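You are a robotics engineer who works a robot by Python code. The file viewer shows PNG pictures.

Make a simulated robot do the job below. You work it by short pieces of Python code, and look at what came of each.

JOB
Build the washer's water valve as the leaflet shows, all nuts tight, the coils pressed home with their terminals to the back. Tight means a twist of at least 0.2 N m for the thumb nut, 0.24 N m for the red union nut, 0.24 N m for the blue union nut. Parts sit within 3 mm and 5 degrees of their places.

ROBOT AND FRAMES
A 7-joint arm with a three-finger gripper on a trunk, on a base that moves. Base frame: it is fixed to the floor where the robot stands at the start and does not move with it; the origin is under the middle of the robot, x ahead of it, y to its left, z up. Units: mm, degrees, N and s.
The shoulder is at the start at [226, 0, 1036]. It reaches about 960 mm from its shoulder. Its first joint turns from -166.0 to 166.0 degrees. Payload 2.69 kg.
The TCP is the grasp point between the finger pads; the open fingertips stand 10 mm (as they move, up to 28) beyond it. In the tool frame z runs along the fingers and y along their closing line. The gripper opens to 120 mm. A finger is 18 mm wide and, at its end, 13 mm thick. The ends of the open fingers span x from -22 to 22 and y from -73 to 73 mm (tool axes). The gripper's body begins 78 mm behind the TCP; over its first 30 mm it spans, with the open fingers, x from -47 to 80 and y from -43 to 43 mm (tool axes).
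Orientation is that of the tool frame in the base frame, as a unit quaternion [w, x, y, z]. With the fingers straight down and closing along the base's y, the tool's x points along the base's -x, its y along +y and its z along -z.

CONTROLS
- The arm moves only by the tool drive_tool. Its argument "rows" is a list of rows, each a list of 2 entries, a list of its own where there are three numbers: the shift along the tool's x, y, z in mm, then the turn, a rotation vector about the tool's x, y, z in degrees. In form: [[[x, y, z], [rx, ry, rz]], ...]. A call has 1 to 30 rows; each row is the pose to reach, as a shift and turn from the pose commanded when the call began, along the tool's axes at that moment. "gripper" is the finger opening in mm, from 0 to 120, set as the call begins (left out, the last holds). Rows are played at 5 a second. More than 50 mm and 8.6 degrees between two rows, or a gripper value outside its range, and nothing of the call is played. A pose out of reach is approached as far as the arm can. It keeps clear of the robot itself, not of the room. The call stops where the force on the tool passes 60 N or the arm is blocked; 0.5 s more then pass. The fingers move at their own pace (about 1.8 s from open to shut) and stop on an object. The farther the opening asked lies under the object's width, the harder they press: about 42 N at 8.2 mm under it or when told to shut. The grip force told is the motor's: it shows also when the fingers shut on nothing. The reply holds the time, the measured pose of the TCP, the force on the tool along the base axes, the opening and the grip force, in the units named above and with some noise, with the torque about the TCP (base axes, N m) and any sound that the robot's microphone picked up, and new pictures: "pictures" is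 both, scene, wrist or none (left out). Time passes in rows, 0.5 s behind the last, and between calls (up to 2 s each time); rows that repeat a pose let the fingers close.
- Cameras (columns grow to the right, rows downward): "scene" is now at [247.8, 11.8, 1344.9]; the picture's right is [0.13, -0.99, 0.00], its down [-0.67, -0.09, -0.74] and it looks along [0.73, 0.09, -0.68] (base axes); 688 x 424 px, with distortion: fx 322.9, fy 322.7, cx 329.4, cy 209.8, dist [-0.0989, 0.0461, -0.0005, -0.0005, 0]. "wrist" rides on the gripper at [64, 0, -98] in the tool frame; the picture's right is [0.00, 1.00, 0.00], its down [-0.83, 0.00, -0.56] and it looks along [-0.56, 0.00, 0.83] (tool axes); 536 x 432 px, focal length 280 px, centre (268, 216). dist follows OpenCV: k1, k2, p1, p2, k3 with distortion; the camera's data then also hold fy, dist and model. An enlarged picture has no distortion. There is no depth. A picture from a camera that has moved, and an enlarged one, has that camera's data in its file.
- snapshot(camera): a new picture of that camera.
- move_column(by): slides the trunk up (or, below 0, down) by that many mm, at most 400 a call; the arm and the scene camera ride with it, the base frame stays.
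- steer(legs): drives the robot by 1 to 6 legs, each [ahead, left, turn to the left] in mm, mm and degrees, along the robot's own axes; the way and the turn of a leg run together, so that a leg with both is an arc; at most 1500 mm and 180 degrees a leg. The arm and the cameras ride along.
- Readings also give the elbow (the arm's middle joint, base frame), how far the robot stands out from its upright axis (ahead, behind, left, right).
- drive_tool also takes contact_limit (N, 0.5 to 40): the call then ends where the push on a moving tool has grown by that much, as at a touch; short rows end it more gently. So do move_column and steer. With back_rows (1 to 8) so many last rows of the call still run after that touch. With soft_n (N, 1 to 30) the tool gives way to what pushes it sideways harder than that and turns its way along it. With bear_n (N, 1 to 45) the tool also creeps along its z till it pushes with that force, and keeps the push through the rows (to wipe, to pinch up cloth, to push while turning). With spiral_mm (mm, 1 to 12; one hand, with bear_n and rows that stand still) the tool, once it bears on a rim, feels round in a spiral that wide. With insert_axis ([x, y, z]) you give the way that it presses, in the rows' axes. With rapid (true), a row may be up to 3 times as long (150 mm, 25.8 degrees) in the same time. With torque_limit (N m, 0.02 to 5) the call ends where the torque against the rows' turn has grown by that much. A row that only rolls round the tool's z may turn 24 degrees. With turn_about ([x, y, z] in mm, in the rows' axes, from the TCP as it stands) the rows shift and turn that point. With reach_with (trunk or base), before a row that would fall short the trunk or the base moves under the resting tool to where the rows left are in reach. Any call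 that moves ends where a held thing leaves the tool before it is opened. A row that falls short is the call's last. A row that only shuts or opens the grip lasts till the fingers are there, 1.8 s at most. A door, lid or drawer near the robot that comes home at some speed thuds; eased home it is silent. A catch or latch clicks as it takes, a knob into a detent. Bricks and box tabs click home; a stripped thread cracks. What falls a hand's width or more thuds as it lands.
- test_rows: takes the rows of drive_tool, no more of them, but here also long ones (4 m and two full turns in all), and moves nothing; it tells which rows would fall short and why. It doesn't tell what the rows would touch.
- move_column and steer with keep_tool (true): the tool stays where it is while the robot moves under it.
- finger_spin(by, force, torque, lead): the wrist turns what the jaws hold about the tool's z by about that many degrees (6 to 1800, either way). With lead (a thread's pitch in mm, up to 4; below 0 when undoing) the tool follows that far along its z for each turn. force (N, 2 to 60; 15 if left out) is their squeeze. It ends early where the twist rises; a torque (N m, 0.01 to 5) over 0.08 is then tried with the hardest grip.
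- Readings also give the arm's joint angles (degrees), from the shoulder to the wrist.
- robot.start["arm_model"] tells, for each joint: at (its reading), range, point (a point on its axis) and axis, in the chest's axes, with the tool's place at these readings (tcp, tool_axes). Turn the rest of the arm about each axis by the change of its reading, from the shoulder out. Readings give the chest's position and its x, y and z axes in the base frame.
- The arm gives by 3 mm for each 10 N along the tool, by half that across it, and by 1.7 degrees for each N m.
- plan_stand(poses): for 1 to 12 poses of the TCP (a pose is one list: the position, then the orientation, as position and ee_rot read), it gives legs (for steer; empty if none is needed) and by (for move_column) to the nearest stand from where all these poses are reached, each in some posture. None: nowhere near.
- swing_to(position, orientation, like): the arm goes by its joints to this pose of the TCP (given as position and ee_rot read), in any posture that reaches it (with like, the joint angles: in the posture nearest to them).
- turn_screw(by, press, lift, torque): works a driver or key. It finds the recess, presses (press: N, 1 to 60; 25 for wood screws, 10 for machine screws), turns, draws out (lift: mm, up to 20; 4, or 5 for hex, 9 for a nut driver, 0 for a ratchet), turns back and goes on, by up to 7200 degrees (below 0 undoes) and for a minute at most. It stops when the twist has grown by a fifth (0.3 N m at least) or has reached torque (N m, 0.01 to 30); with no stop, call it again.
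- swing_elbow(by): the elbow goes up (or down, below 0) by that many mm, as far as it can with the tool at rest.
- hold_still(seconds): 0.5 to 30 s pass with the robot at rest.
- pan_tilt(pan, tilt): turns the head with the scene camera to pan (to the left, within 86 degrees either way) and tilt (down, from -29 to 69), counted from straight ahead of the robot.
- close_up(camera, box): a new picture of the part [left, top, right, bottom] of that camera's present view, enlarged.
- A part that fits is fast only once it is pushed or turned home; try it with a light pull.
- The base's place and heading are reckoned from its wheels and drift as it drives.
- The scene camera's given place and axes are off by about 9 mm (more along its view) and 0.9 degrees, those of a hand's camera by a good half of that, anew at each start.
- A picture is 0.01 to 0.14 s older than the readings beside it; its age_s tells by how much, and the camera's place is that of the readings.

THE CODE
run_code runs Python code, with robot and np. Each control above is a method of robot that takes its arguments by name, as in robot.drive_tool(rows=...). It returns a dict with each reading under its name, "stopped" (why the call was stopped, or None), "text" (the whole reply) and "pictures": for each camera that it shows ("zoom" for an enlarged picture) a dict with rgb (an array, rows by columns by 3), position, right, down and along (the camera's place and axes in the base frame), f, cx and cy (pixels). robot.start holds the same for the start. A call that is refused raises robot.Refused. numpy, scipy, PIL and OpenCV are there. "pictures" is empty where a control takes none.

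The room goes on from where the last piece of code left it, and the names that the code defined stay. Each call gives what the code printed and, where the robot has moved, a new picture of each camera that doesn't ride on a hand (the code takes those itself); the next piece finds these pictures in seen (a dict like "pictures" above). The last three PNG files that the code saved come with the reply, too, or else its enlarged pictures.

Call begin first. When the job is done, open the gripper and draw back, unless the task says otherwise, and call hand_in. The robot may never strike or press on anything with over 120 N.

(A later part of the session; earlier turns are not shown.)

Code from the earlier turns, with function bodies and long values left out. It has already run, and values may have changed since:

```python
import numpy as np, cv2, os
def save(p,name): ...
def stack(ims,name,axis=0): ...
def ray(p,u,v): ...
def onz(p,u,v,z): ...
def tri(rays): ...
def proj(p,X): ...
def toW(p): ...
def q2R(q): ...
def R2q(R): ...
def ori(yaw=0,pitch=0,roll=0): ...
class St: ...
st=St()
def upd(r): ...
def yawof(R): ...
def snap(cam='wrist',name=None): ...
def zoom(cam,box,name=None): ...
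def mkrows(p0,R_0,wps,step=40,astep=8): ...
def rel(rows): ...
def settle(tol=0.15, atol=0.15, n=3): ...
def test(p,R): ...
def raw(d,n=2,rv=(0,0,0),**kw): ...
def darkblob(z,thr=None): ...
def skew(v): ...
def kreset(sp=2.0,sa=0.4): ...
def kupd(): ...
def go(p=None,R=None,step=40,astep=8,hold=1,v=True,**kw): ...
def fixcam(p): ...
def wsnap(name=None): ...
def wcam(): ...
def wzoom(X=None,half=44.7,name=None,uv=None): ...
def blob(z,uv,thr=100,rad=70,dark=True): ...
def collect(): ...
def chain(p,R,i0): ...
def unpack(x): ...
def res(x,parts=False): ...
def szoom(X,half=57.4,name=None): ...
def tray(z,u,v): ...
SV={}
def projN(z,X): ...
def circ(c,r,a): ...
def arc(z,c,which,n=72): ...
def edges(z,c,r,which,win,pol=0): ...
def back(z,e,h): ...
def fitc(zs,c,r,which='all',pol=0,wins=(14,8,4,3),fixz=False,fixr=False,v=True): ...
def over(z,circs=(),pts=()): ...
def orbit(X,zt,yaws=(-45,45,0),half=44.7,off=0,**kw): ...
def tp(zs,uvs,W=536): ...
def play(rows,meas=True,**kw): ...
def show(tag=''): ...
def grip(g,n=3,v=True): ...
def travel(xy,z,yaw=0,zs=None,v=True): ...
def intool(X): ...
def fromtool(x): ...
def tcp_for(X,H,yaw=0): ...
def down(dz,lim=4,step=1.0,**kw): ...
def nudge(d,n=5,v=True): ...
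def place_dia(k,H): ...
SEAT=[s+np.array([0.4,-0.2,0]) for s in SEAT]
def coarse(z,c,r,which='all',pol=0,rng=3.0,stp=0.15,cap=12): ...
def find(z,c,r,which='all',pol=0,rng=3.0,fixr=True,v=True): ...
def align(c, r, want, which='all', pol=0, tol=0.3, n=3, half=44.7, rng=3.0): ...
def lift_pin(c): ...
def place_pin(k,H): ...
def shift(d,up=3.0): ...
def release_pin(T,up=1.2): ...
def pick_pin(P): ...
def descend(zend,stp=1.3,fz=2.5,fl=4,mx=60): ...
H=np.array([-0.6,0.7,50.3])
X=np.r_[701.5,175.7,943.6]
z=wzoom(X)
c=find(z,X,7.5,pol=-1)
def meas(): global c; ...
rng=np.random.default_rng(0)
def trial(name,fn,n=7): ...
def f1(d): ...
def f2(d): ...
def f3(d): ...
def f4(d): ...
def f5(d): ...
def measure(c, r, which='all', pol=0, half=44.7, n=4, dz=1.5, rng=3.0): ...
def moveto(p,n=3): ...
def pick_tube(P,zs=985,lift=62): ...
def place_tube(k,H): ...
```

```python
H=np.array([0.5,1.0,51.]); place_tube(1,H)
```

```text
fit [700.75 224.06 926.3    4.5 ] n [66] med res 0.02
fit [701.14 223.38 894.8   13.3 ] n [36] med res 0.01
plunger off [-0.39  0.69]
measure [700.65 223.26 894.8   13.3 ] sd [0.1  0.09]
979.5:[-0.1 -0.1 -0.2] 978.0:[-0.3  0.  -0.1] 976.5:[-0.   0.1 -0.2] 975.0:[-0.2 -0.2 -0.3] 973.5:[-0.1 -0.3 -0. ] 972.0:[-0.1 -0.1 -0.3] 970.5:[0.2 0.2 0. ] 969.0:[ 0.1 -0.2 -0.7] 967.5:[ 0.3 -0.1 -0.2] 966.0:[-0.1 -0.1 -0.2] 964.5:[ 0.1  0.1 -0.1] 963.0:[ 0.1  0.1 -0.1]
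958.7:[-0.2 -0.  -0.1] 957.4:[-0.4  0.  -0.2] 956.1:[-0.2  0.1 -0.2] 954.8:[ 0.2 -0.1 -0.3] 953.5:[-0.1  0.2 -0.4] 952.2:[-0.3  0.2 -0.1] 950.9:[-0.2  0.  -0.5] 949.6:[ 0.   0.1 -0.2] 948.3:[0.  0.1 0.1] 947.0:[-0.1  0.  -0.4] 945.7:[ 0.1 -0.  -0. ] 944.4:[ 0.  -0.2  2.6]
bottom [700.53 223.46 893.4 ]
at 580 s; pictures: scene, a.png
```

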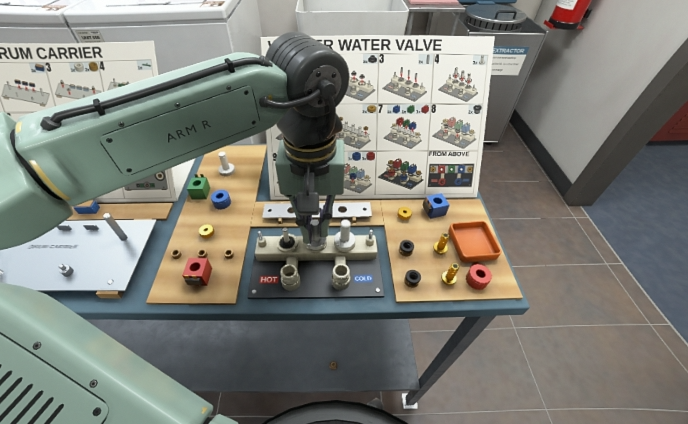

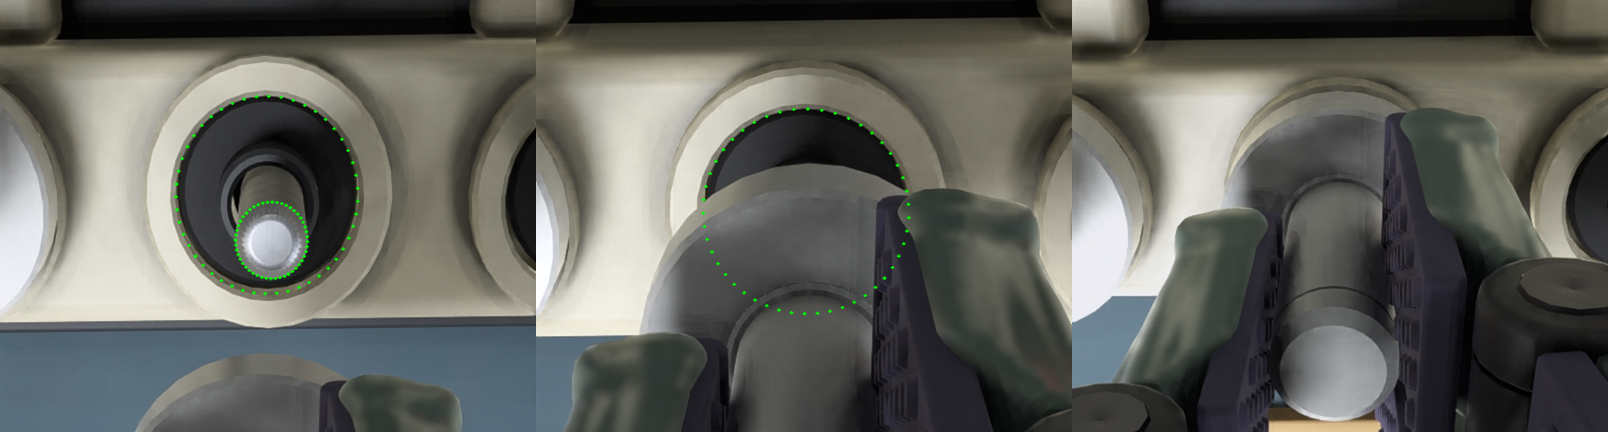

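```python
nudge([0,0,1.0]); grip(27)
go(st.cp+[0,0,40],0,step=6,hold=1,v=False); go([700,224,1005],0,v=False); go([770,425,1005],0,v=False)
P=onz(SV['l2'],811-536,296,915); print(P)
ht,hb=pick_tube(P,zs=1000)
go([780,425,1005],0,step=30)
```

```text
nudge c [701.03 222.46 945.4 ] p [700.8 222.4 944.9] Fm [-0.2  0.2 -0. ] M [-0.02 -0.02 -0.03] gap 13.6
grip c [701.03 222.46 945.4 ] p [700.8 222.4 944.9] yaw 0.1 tilt [0. 0.] F m[ 0.3 -0.4  0.3] M [ 0.04 -0.02  0.  ] gap 26.9 gf 0.0 | 
[917.63 432.36 915.  ]
fit [913.19 429.94 913.7    7.5 ] n [19] med res 0.07
go c [912.93 429.09 922.04] p [913.8 428.8 922.2] yaw 0.1 tilt [0. 0.] F m[ 0.1 -0.3 -0. ] M [ 0.03  0.01 -0.01] gap 26.9 gf 0.0 | 
measure [912.96 429.83 913.7    7.5 ] sd [0.07 0.05]
grip c [912.86 429.13 916.  ] p [912.3 428.7 914.7] yaw 0.1 tilt [ 0.  -0.1] F m[ 0.1  0.  -0. ] M [-0.01 -0.03  0.03] gap 12.7 gf 12.9 | 
fit [913.31 429.66 985.33   7.5 ] n [44] med res 0.15
fit [913.06 429.34 945.93  17.54] n [17] med res 0.08
top [-0.48  0.78  2.3 ] flange [-0.24  0.46 41.7 ]
go c [ 780.03  424.89 1004.85] p [ 780.3  424.2 1003.9] yaw 0.1 tilt [0.1 0. ] F [0.3 0.  0.4] M [-0.01 -0.03 -0.03] gap 12.7 gf 13.3 |
at 602 s; pictures: scene, b.png
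```

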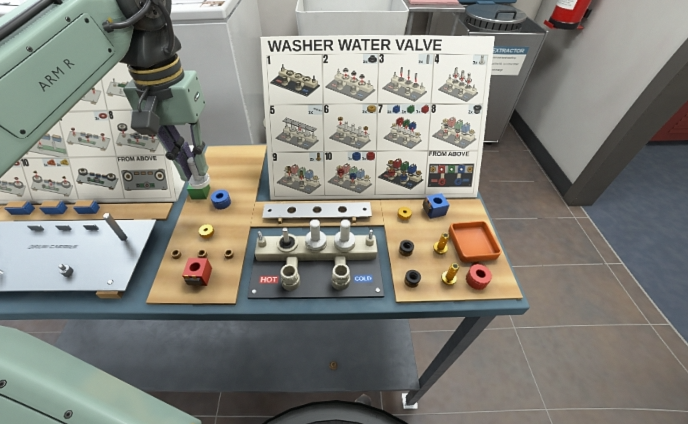

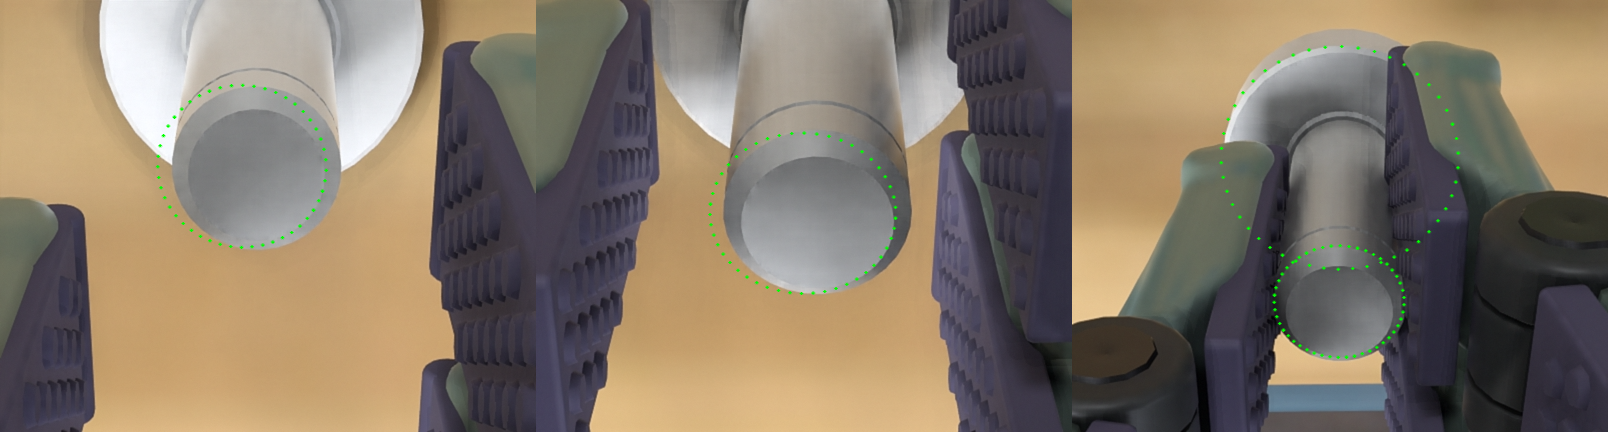

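```python
z=wzoom(fromtool([0,0,24]),half=70); ct=find(z,fromtool([0,0.8,2.3]),7.5,rng=1.5)
cb=find(z,fromtool([0,0.8,49.3]),17.54,(-55,15),rng=2); print('top',intool(ct),'flange',intool(cb)); save({'rgb':over(z,[ct,cb])},'b.png')
H=np.r_[(intool(ct)[:2]+intool(cb)[:2])/2,50.3]; print(H)
assert np.linalg.norm(intool(ct)[:2]-intool(cb)[:2])<1.3
place_tube(0,H)
```

```text
fit [ 780.78  425.58 1002.55    7.5 ] n [62] med res 0.13
fit [779.99 425.86 955.55  17.54] n [23] med res 0.05
top [-0.75  0.69  2.3 ] flange [ 0.04  0.97 49.3 ]
[-0.35  0.83 50.3 ]
fit [698.54 271.46 926.3    4.5 ] n [63] med res 0.01
fit [699.18 271.66 894.8   13.3 ] n [36] med res 0.01
plunger off [-0.64 -0.21]
measure [699.07 271.5  894.8   13.3 ] sd [0.03 0.13]
978.8:[ 0.3 -0.1 -0.2] 977.3:[ 0.1 -0.3 -0.4] 975.8:[ 0.2  0.1 -0.2] 974.3:[-0.3 -0.2 -0.3] 972.8:[-0.2 -0.1 -0.3] 971.3:[ 0.1  0.1 -0.4] 969.8:[ 0.2 -0.1 -0.2] 968.3:[0.  0.1 0. ] 966.8:[-0.  -0.  -0.2] 965.3:[ 0.1  0.1 -0.3] 963.8:[-0.1 -0.  -0.1] 962.3:[ 0.2  0.2 -0.4]
958.0:[-0.   0.  -0.2] 956.7:[ 0.1 -0.1 -0.2] 955.4:[ 0.2 -0.1 -0.2] 954.1:[ 0.1  0.3 -0.1] 952.8:[ 0.2 -0.1  0.2] 951.5:[ 0.   0.  -0.3] 950.2:[-0.1  0.1  0.2] 948.9:[ 0.   0.1 -0.2] 947.6:[ 0.2  0.1 -0.1] 946.3:[-0.   0.1 -0.2] 945.0:[-0.  -0.1 -0.2] 943.7:[-0.1  0.5  2.7]
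bottom [698.87 271.44 893.4 ]
at 646 s; pictures: scene, b.png, a.png
```

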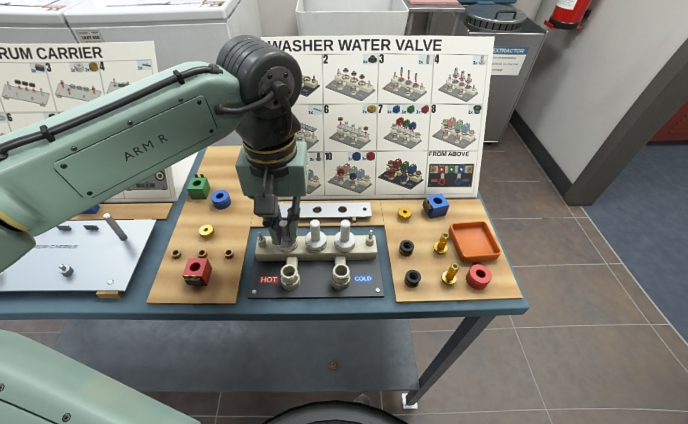

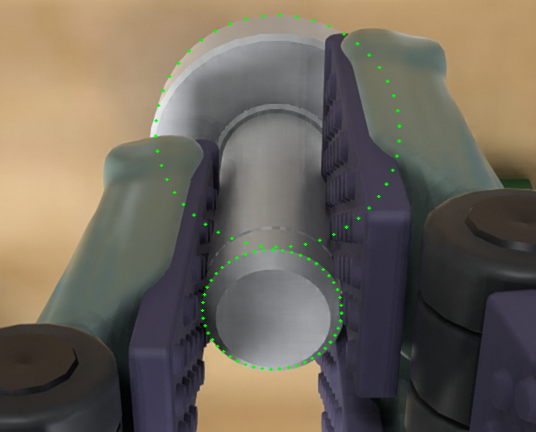

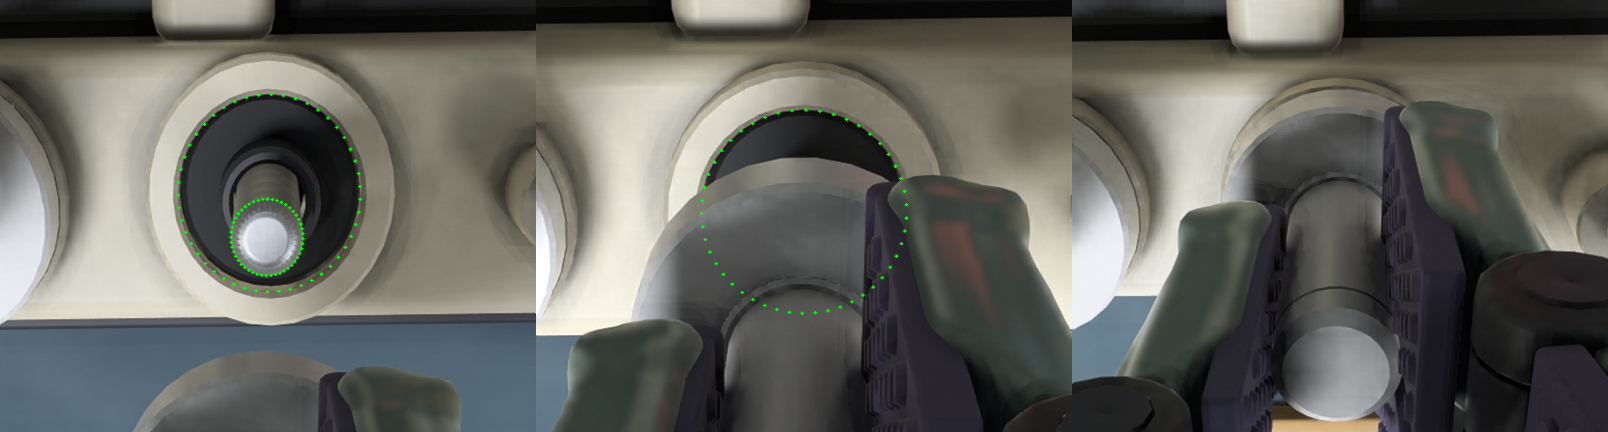

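```python
nudge([0,0,1.2]); grip(27)
go(st.cp+[0,0,40],0,step=6,hold=1,v=False); go([700,272,1005],0,v=False)
PH=[np.array([790,225.5,878])+np.array([-0.0,1,0])*d for d in(90,48,0,-48,-90)]
go([775,225,990],0,gripper=120,hold=8,v=False)
WP=[wsnap()]; ZPL=[[wzoom(p) for p in PH[1:4]]]
go([775,225,990],-88,hold=2); WP.append(wsnap()); ZPL.append([wzoom(p) for p in PH[1:4]])
stack([over(w,pts=PH) for w in WP],'a.png',1)
stack([over(z,pts=PH) for z in ZPL[0]],'b.png',1); stack([over(z,pts=PH) for z in ZPL[1]],'c.png',1)
```

```text
nudge c [698.53 270.61 944.9 ] p [699.5 272.  944.4] Fm [ 0.1 -0.1  0.3] M [ 0.   -0.01 -0.03] gap 12.7
grip c [698.53 270.61 944.9 ] p [699.6 271.9 944.4] yaw 0.1 tilt [-0.1 -0. ] F m[-0.3  0.2 -0.3] M [ 0.    0.   -0.01] gap 27.5 gf 0.1 | 
go c [775.03 225.08 990.05] p [775.3 225.7 990.4] yaw -88.1 tilt [-0.1 -0.2] F m[0.1 0.2 0.2] M [ 0.02  0.03 -0.01] gap 120.0 gf 0.1 |
at 658 s; pictures: scene, a.png, b.png, c.png
```

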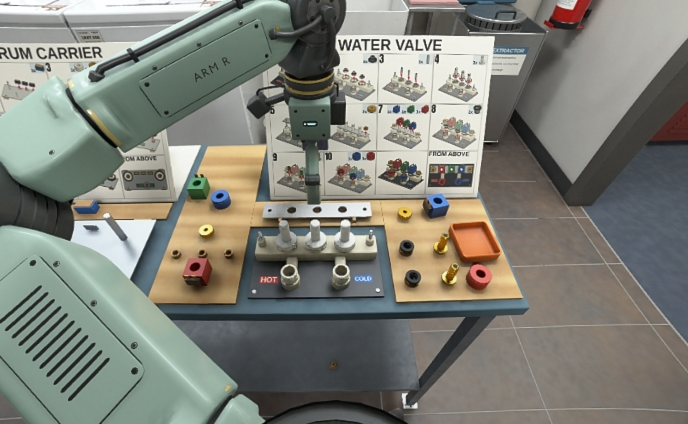

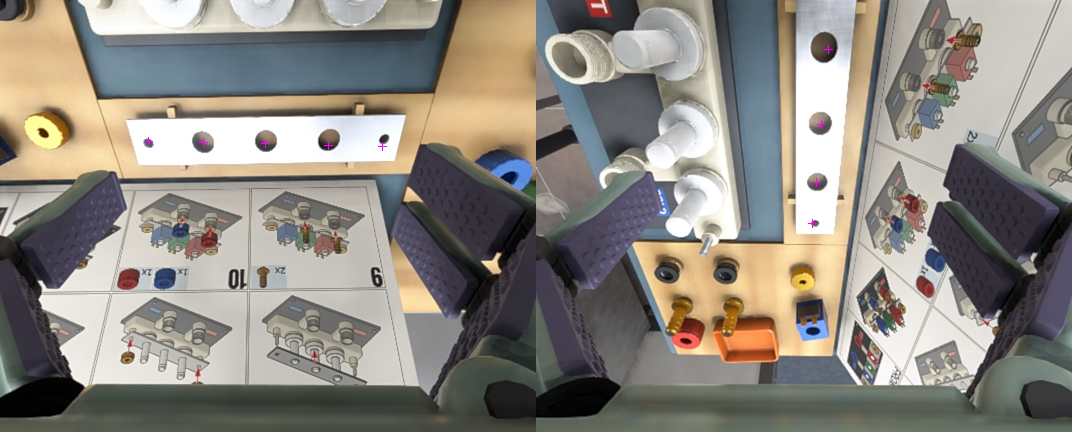

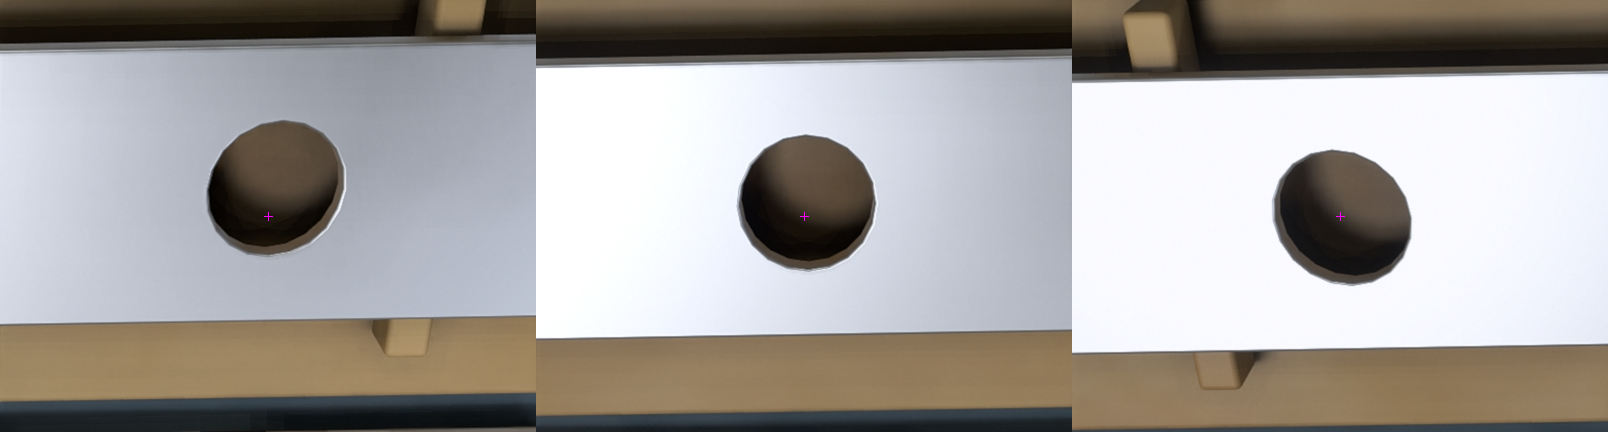

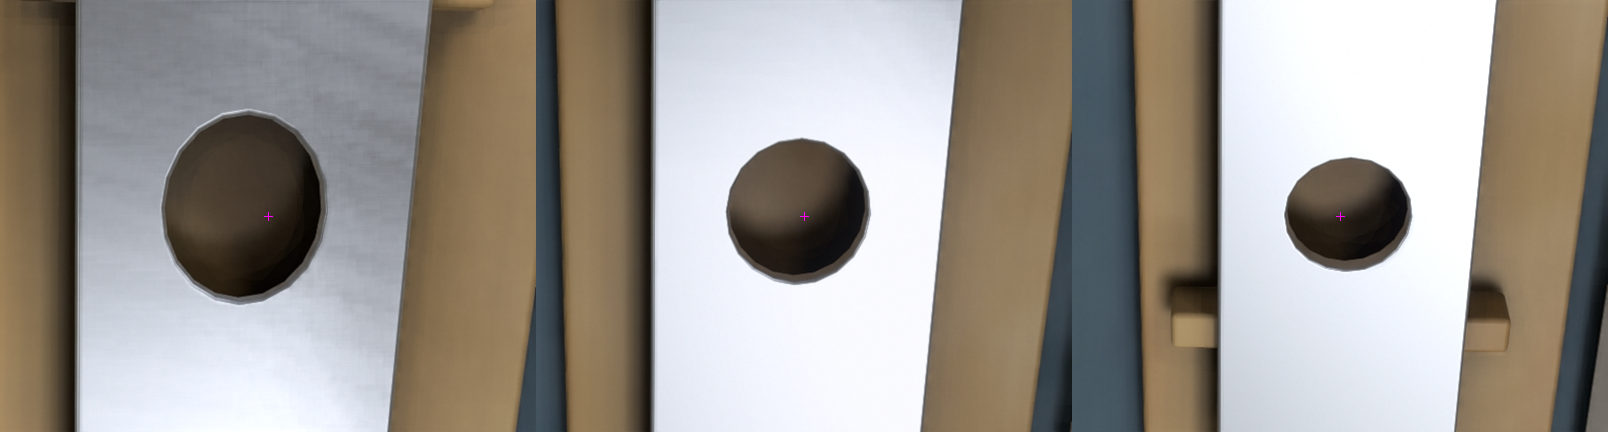

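```python
HC=[]
for k in range(3):
    zs=[ZPL[0][k],ZPL[1][k]]
    cs=[find(z,PH[k+1],8.2,pol=1,rng=5,v=False) for z in zs]
    X=tri([ray(z,*projN(z,c[:3])[0]) for z,c in zip(zs,cs)]); print(X)
    HC.append(fitc(zs,X[0],8.2,pol=1,wins=(6,4,3)))
HC=np.array(HC); d=HC[0]-HC[2]; print(np.degrees(np.arctan2(-d[0],d[1])),np.linalg.norm(d[:2]))
z=ZPL[0][1]; zt=HC[1][2]
print(onz(z,268,62,zt),onz(z,268,334,zt),onz(z,268,54,zt-3)); z=ZPL[1][1]; print(onz(z,652-536,210,zt),onz(z,944-536,210,zt))
for u,v in [(127,120),(136,165),(405,115),(396,161)]: print(onz(WP[0],u,v,zt))
```

```text
(array([787.17, 274.14, 874.64]), [0.25, 0.25])
fit [787.03 274.23 874.68   8.32] n [65, 54] med res 0.14
(array([789.06, 225.69, 874.58]), [0.24, 0.24])
fit [788.98 225.69 874.73   8.38] n [67, 65] med res 0.16
(array([790.91, 177.3 , 874.96]), [0.24, 0.24])
fit [791.   176.98 874.26   8.4 ] n [60, 56] med res 0.14
2.335410498109662 97.33543932285058
[771.62 225.2  874.73] [807.56 225.8  874.73] [771.43 225.17 871.73]
[771.23 224.24 874.73] [807.66 226.31 874.73]
[775.61 122.14 874.73]
[811.65 120.08 874.73]
[767.5  327.97 874.73]
[803.54 331.41 874.73]
at 658 s; pictures: none, as the robot has not moved
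```

```python
YP=-87.7
grip(48,v=False)
go([789,225.7,950],YP,step=15,hold=1); go([789,225.7,912],YP,step=10,hold=2)
m,z,c=measure(np.r_[789,225.7,876.5,8.25],8.25,pol=1,n=3); print(intool(m))
zl=wzoom(HC[0][:3]); cl=find(zl,np.r_[HC[0][:2],876.5],8.25,pol=1,fixr=False); zr=wzoom(HC[2][:3]); cr=find(zr,np.r_[HC[2][:2],876.5],8.25,pol=1,fixr=False)
d=cl-cr; print(np.degrees(np.arctan2(-d[0],d[1])),np.linalg.norm(d[:2]))
go([m[0],m[1],897],YP,step=2,contact_limit=4)
w=wsnap(); stack([over(zl,[cl]),over(zr,[cr]),w['rgb']],'a.png',1)
```

```text
go c [788.98 225.84 950.06] p [788.9 227.1 950.5] yaw -88.1 tilt [-0.1 -0.2] F [ 0.1  0.1 -0.1] M [0.01 0.03 0.03] gap 47.9 gf 0.1 | 
go c [788.9  225.85 911.96] p [788.3 227.2 911.7] yaw -88.1 tilt [-0.1 -0.2] F m[ 0.  -0.2 -0.4] M [-0.03  0.01  0.01] gap 47.9 gf 0.0 | 
measure [789.9  225.8  876.5    8.25] sd [0.05 0.02]
[-0.09  1.01 32.46]
fit [787.85 273.91 876.5    8.37] n [72] med res 0.03
fit [792.   177.82 876.5    8.25] n [47] med res 0.06
2.4744751819225383 96.17996319035608
go c [789.96 225.76 896.98] p [790.4 225.5 896.7] yaw -87.6 tilt [-0.  -0.3] F [0.5 0.1 0.5] M [ 0.01 -0.02  0.  ] gap 47.9 gf 0.1 |
at 665 s; pictures: scene, a.png
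```

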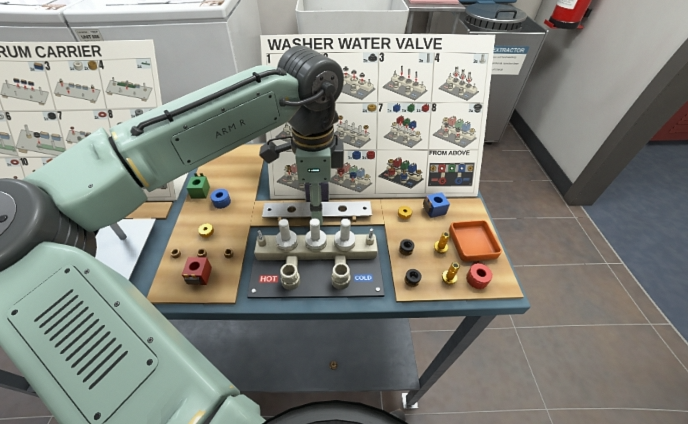

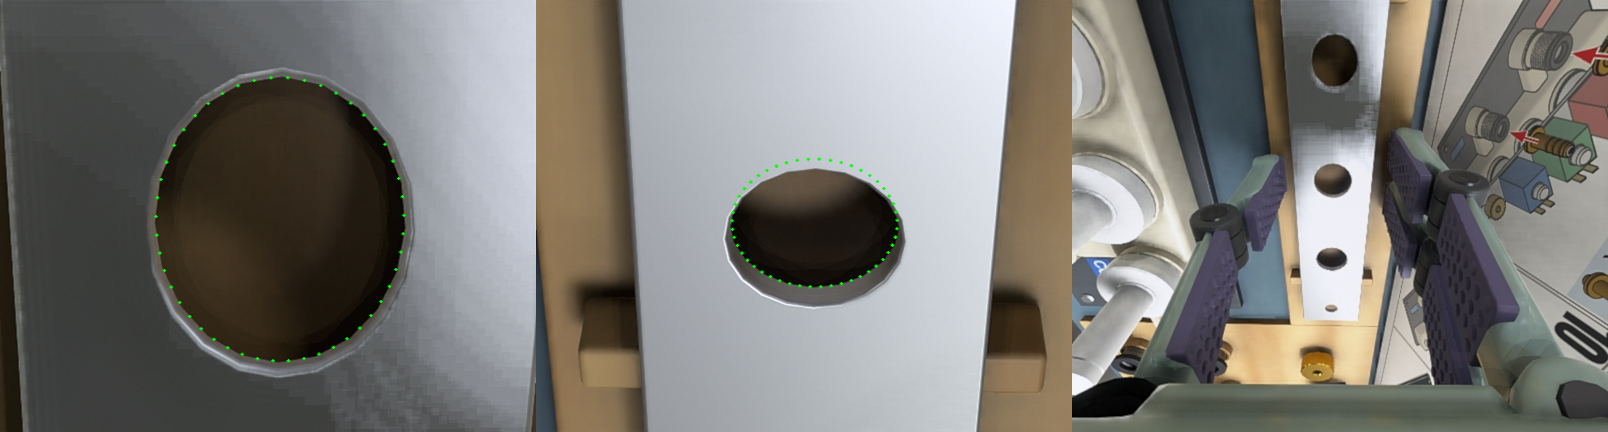

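```python
HT=[np.array([d,0,19.5]) for d in (48,0,-48,-90)]
pre=[wzoom(fromtool(h),half=50) for h in HT]
grip(31)
go(st.cp+[0,0,8],None,step=2); go(st.cp+[0,0,30],None,step=8,hold=3)
post=[wzoom(fromtool(h),half=50) for h in HT]
stack([over(z,[np.r_[z['cp']+z['cR']@h,r_]]) for z,h,r_ in zip(pre[:3],HT,(8.3,8.3,8.3))],'a.png',1)
stack([over(z,[np.r_[z['cp']+z['cR']@h,r_]]) for z,h,r_ in zip(post[:3],HT,(8.3,8.3,8.3))],'b.png',1)
stack([over(z,[np.r_[z['cp']+z['cR']@HT[3],3.6]]) for z in (pre[3],post[3])],'c.png',1)
```

```text
grip c [789.96 225.76 896.98] p [790.3 225.4 896.9] yaw -87.7 tilt [-0.  -0.3] F m[0.2 0.2 0.1] M [-0.   -0.02 -0.02] gap 36.0 gf 21.0 | 
go c [790.06 225.78 904.96] p [790.9 226.1 904.8] yaw -87.7 tilt [-0.  -0.3] F [-0.6 -0.  -2.1] M [0.03 0.02 0.03] gap 36.0 gf 20.6 | 
go c [790.08 225.88 934.83] p [790.3 226.8 933.6] yaw -87.7 tilt [-0.2 -0. ] F m[ 0.4 -0.1 -1.5] M [ 0.03 -0.01  0.  ] gap 36.0 gf 20.8 |
at 670 s; pictures: scene, a.png, b.png, c.png
```

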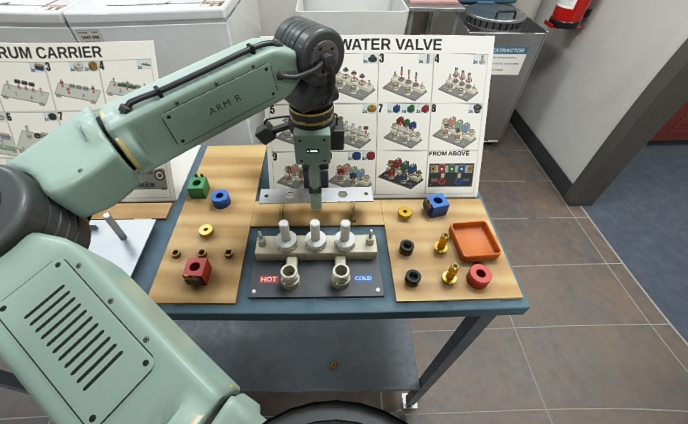

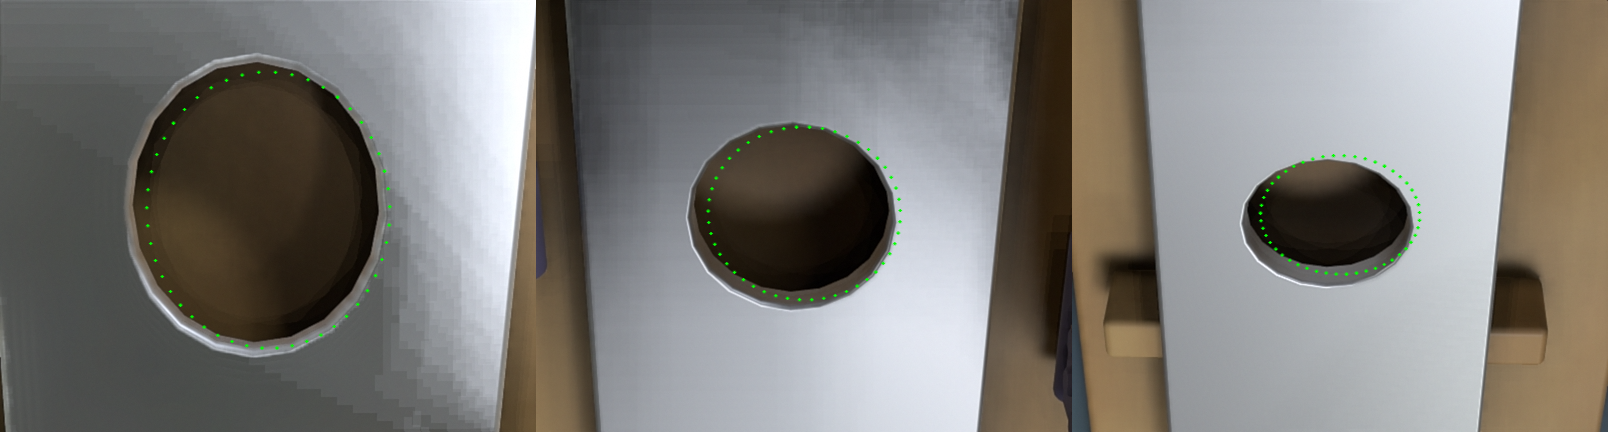

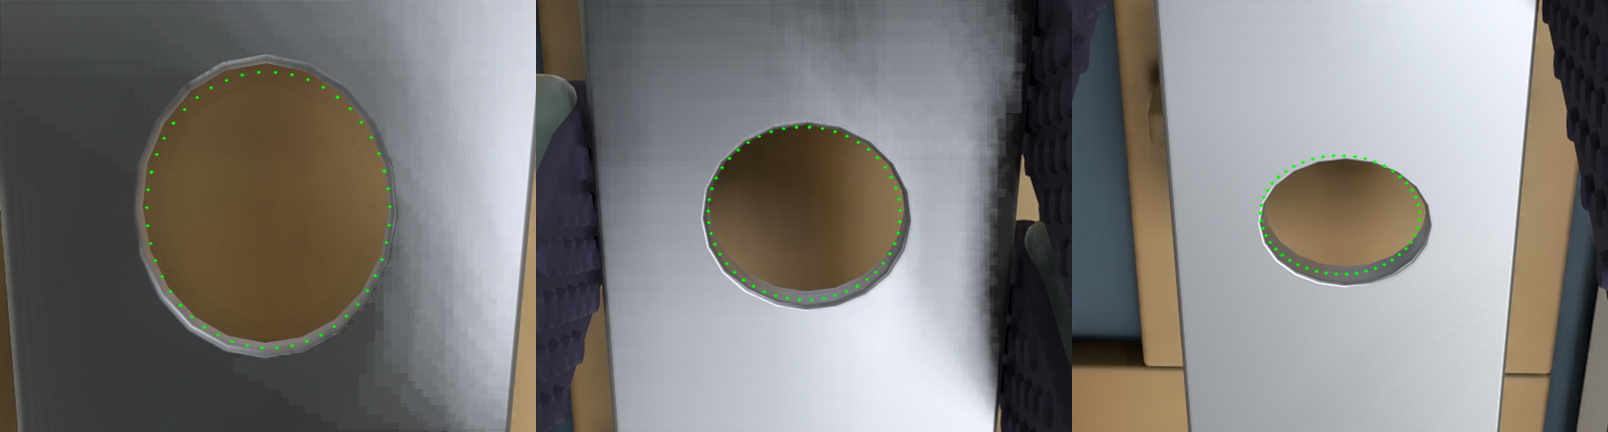

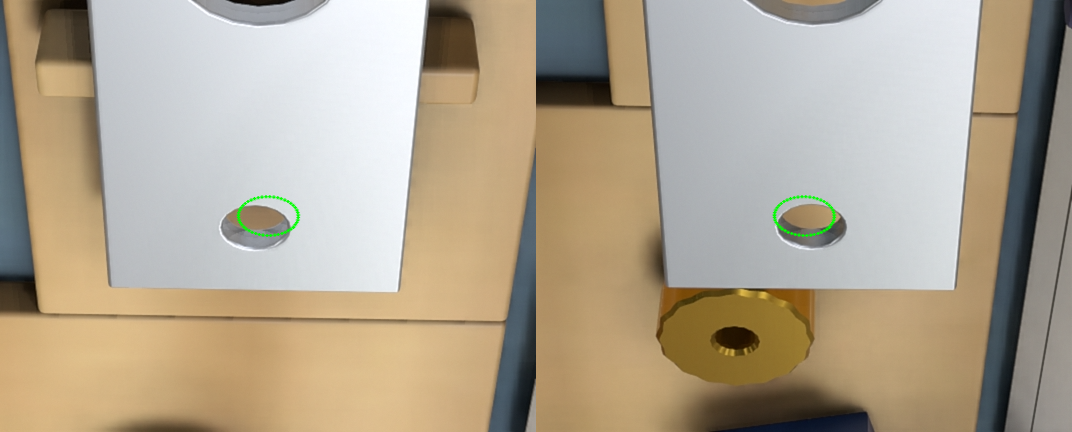

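```python
pts=[[(266.5,55),(266.5,358),(136,206),(397,206)],[(270.5,122),(270.5,310),(166,216),(375,216)],[(273,157.5),(273,287),(186,222),(359.5,222)],[(276,203.5),(276,249.5),(241,226.5),(311,226.5)]]
for zt in (16,17,18,19):
    out=[]
    for z,q in zip(post,pts):
        Q=[]
        for u,v in q:
            o,d=tray(z,u,v); Q.append(o+d*(zt-o[2])/d[2])
        Q=np.array(Q); out.append([(Q[0,0]+Q[1,0])/2,(Q[2,1]+Q[3,1])/2,Q[0,0]-Q[1,0],Q[3,1]-Q[2,1]])
    print(zt,np.array(out).T)
TT=[np.r_[s[:2],943.3] for s in SEAT]
go([790,226,995],YP,step=15,v=False)
go([740,225,995],YP,step=15,hold=2)
w=wsnap(); save({'rgb':over(w,pts=TT)},'a.png')
```

```text
16 [[ 48.44   1.44 -45.88 -87.47]
 [ -0.08   0.24   0.54   0.98]
 [ 17.63  17.54  17.74   8.39]
 [ 17.25  17.51  17.61   8.2 ]]
17 [[ 48.34   0.93 -46.81 -88.77]
 [ -0.09   0.23   0.54   0.98]
 [ 17.79  17.7   17.9    8.46]
 [ 17.41  17.66  17.77   8.28]]
18 [[ 48.25   0.42 -47.74 -90.07]
 [ -0.1    0.23   0.53   0.98]
 [ 17.94  17.85  18.06   8.54]
 [ 17.56  17.82  17.92   8.35]]
19 [[ 48.16  -0.09 -48.67 -91.37]
 [ -0.11   0.22   0.53   0.98]
 [ 18.1   18.01  18.21   8.61]
 [ 17.71  17.97  18.08   8.42]]
go c [739.95 225.01 995.12] p [739.4 225.1 996.3] yaw -87.7 tilt [-0.1 -0.2] F m[-0.7  0.3 -1.7] M [ 0.    0.02 -0.03] gap 36.0 gf 20.4 |
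at 672 s; pictures: scene, a.png
```

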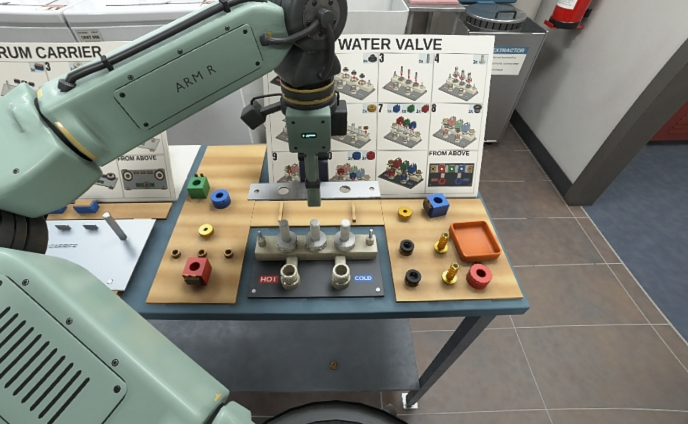

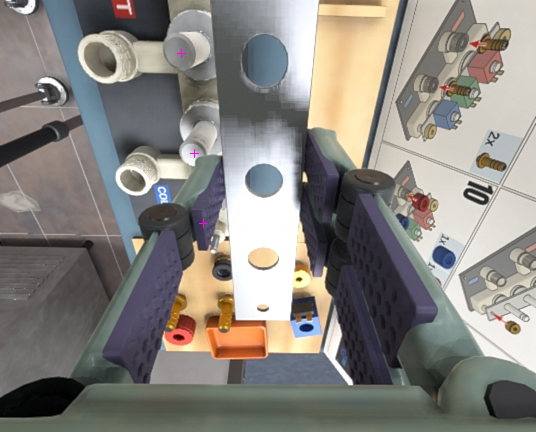

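```python
STUD=[np.array([697.0,313.7,924.]),np.array([703.8,133.7,924.])]
res_={i:[] for i in range(5)}; ims=[]; ZZ={i:[] for i in range(5)}
feat=[STUD[0],TT[0],TT[1],TT[2],STUD[1]]
for Y,ids in [(290,[0,1]),(265,[0,1]),(235,[1,2]),(195,[2,3]),(150,[3,4]),(110,[4])]:
    go([742,Y,985],YP,hold=2,v=False)
    for i in ids:
        z=wzoom(feat[i]); ZZ[i].append(z)
        c=find(z,feat[i],7.5 if i in(1,2,3) else 3.0,'all',rng=2.5); res_[i].append(c); ims.append(cv2.resize(over(z,[c]),None,fx=0.6,fy=0.6))
stack(ims[:5],'a.png',1); stack(ims[5:],'b.png',1)
```

```text
fit [699.03 314.4  924.     3.  ] n [70] med res 0.05
fit [698.83 271.47 943.3    7.5 ] n [38] med res 0.04
fit [698.6  313.59 924.     3.  ] n [70] med res 0.07
fit [698.47 271.21 943.3    7.5 ] n [62] med res 0.08
fit [698.07 271.96 943.3    7.5 ] n [68] med res 0.03
fit [699.99 223.13 943.3    7.5 ] n [38] med res 0.04
fit [699.3  223.11 943.3    7.5 ] n [70] med res 0.07
fit [700.91 177.45 943.3    7.5 ] n [27] med res 0.08
fit [700.3  175.95 943.3    7.5 ] n [45] med res 0.05
fit [702.96 135.96 924.     3.  ] n [6] med res 0.10
fit [703.05 134.47 924.     3.  ] n [71] med res 0.05
at 678 s; pictures: scene, a.png, b.png
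```

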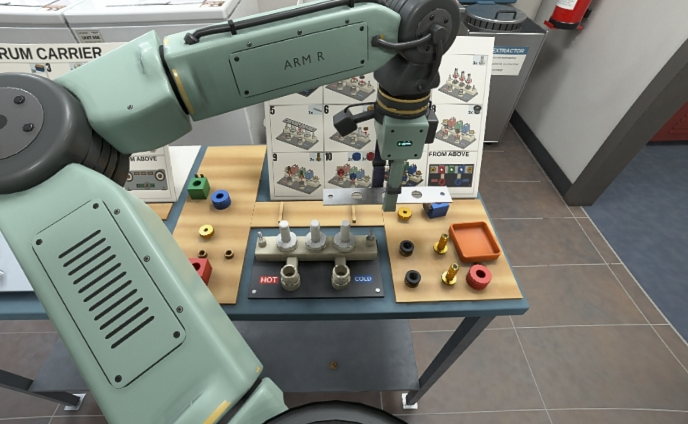

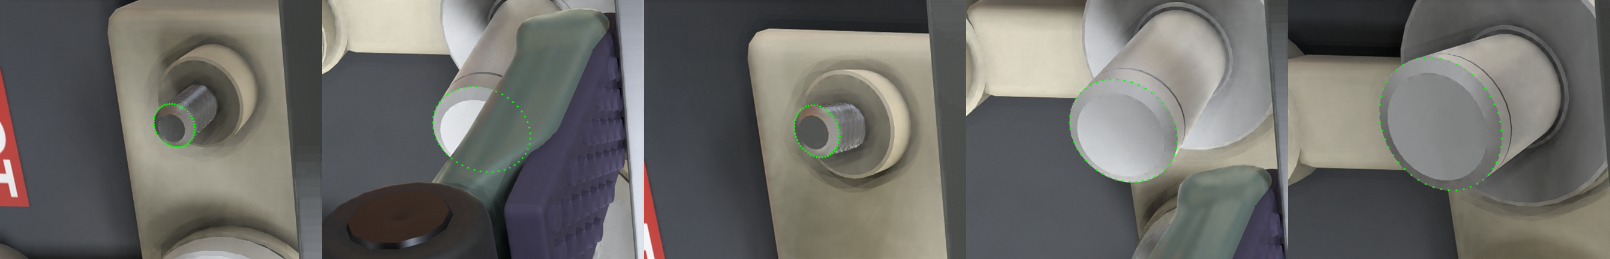

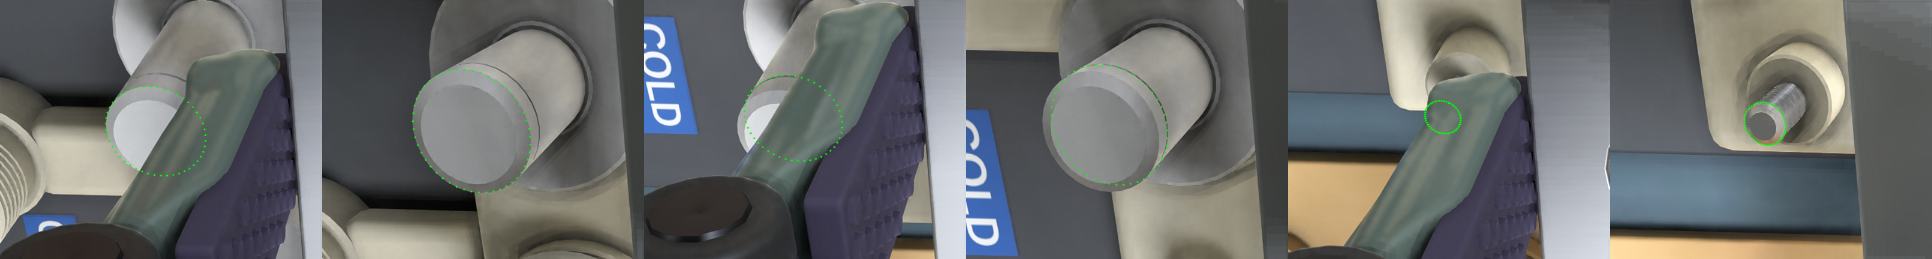

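```python
HP=[np.array([48.25,-0.10,18]),np.array([0.3,0.22,18]),np.array([-47.74,0.53,18])]
YV=-88.3+0.38*0
go([742,224,990],YP,v=False)
p=tcp_for([700.3,223.7,953],HP[1],YV); go(p+[0,0,15],YV,v=False); go(p,YV,step=5,hold=3)
def lookplate(zt=944.8):
    ims=[]; out=[]
    for h in HP:
        X=fromtool(h); X[2]=zt; z=wzoom(fromtool(h),half=46)
        c=find(z,X,6.0,'all',rng=2.5,v=False); out.append(intool(c)[:2]-h[:2]); ims.append(over(z,[c]))
    stack(ims,'a.png',1); print(np.array(out)); return np.array(out)
o=lookplate()
```

```text
go c [700.13 223.35 970.91] p [700.6 222.8 969.9] yaw -88.4 tilt [-0.1  0.1] F m[ 0.5  0.3 -1.6] M [ 0.04 -0.04 -0.04] gap 35.6 gf 20.6 | 
[[ 0.33 -0.55]
 [-0.76 -0.15]
 [-1.63 -1.44]]
at 681 s; pictures: scene, a.png
```

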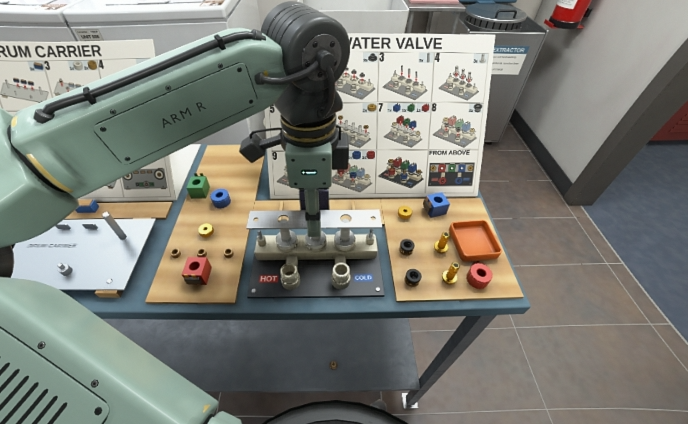

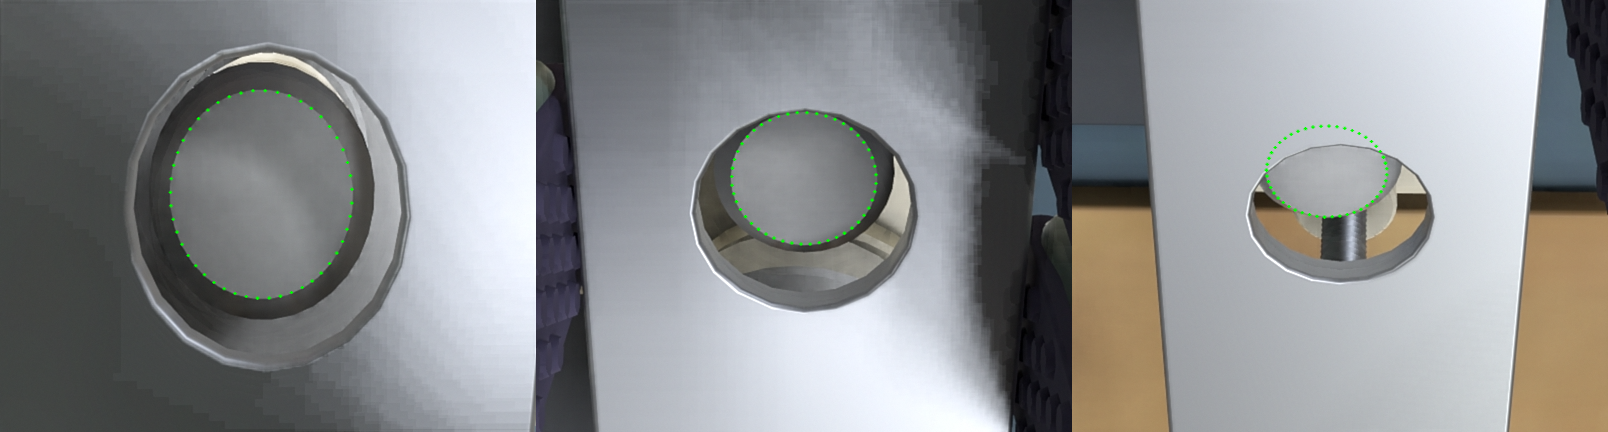

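```python
base_xy=st.cp[:2].copy()
moveto(st.cp+st.cR@np.array([-0.2,-0.65,2.0]))
def descend(zend,stp=1.3,fz=2.5,fl=4,mx=60):
    out=[]
    for i in range(mx):
        if st.cp[2]<=zend: break
        F=nudge([0,0,-stp],n=3,v=False); out.append('%.1f:%s'%(st.cp[2],F.round(1)))
        if F[2]>fz or np.linalg.norm(F[:2])>fl: break
    print(' '.join(out),'M',st.M); return F
F=descend(957,stp=1.2,fz=1.5)
ims=[wzoom(fromtool(h),half=46)['rgb'] for h in HP]; stack(ims,'a.png',1); szoom(fromtool(HP[1]),half=70,name='b.png');
```

```text
967.7:[-0.1 -0.1 -1.6] 966.5:[-0.1 -0.2 -1.6] 965.3:[ 0.3 -0.2 -1.5] 964.1:[-0.2  0.1 -1.4] 962.9:[-0.1  0.4 -1.9] 961.7:[-0.3  0.1 -1.2] 960.5:[-0.2 -0.2 -2. ] 959.3:[ 0.2  0.1 -1.4] 958.1:[-0.2 -0.  -1.4] 956.9:[-0.1 -0.1 -1.2] M [ 0.02  0.01 -0.03]
at 697 s; pictures: scene, a.png, b.png
```

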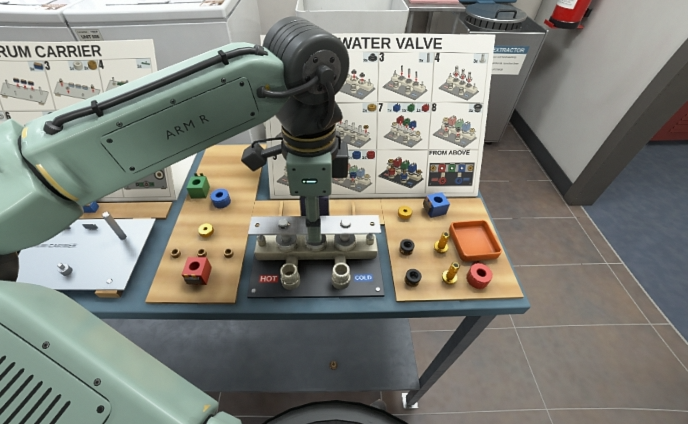

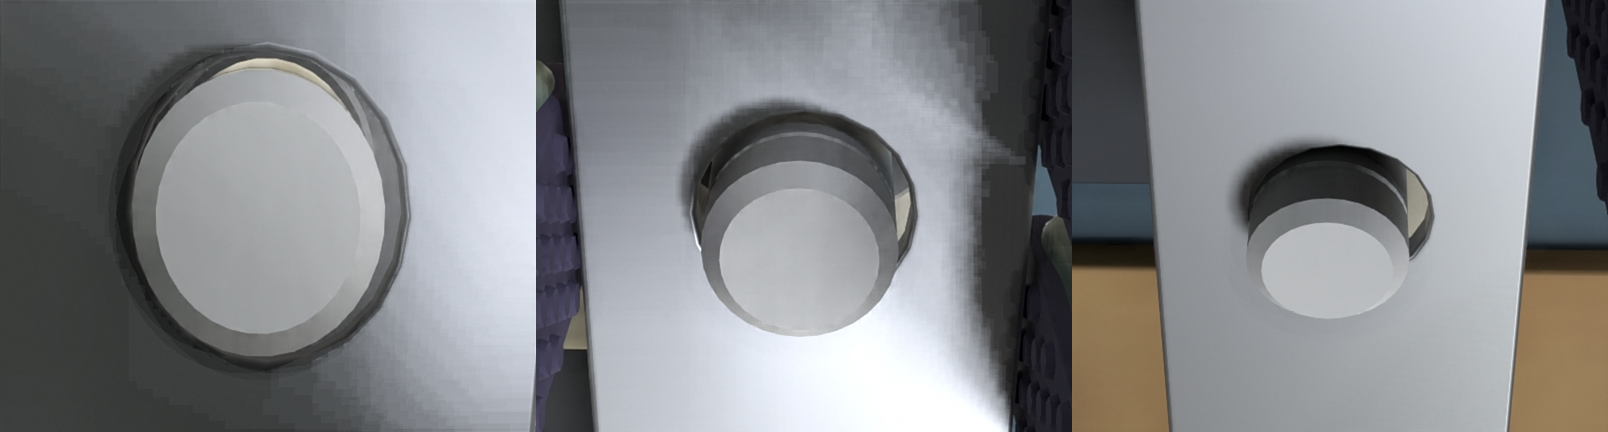

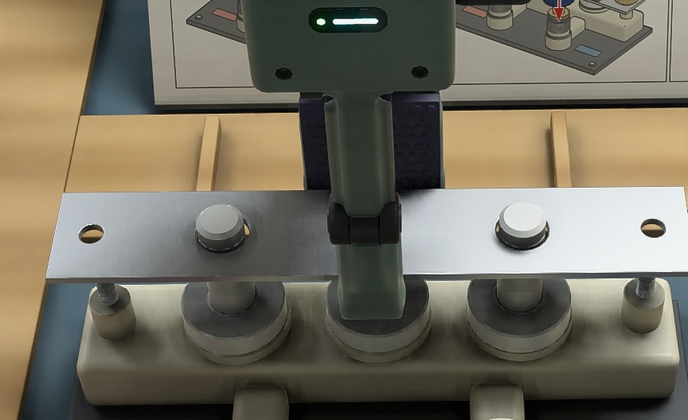

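```python
moveto(st.cp+st.cR@np.array([0,0.25,6.0]))
F=descend(923,stp=1.2,fz=1.5)
ims=[wzoom(fromtool(h),half=46)['rgb'] for h in HP]; stack(ims,'a.png',1); szoom(fromtool(HP[1]),half=70,name='b.png');
```

```text
949.7:[-0.2 -0.1 -1.2] 948.5:[-0.2 -0.4 -1.1] 947.3:[-0.  -0.1 -1.6] 946.1:[-0.2  0.4 -1.3] 944.9:[-0.1  0.  -1.8] 943.7:[-0.3  0.  -1.4] 942.5:[ 0.2  0.2 -1.8] 941.3:[ 0.1 -0.  -1.4] 940.1:[-0.1 -0.1 -1.6] 938.9:[ 0.  -0.2 -1.4] 937.7:[ 0.2 -0.4 -1.6] 936.5:[-0.2 -0.2 -1.5] 935.3:[-0.1  0.1 -1.4] 934.1:[-0.1 -0.3 -1.4] 932.9:[ 0.1  0.5 -1.4] 931.7:[ 0.1 -0.1 -1.6] 930.5:[ 0.  -0.1 -1.5] 929.3:[ 0.1 -0.  -1.6] 928.1:[-0.  -0.1 -1.5] 926.9:[ 0.   0.2 -0.7] 925.7:[-0.   0.1  2.6] M [-0.18  0.01  0.  ]
at 730 s; pictures: scene, a.png, b.png
```

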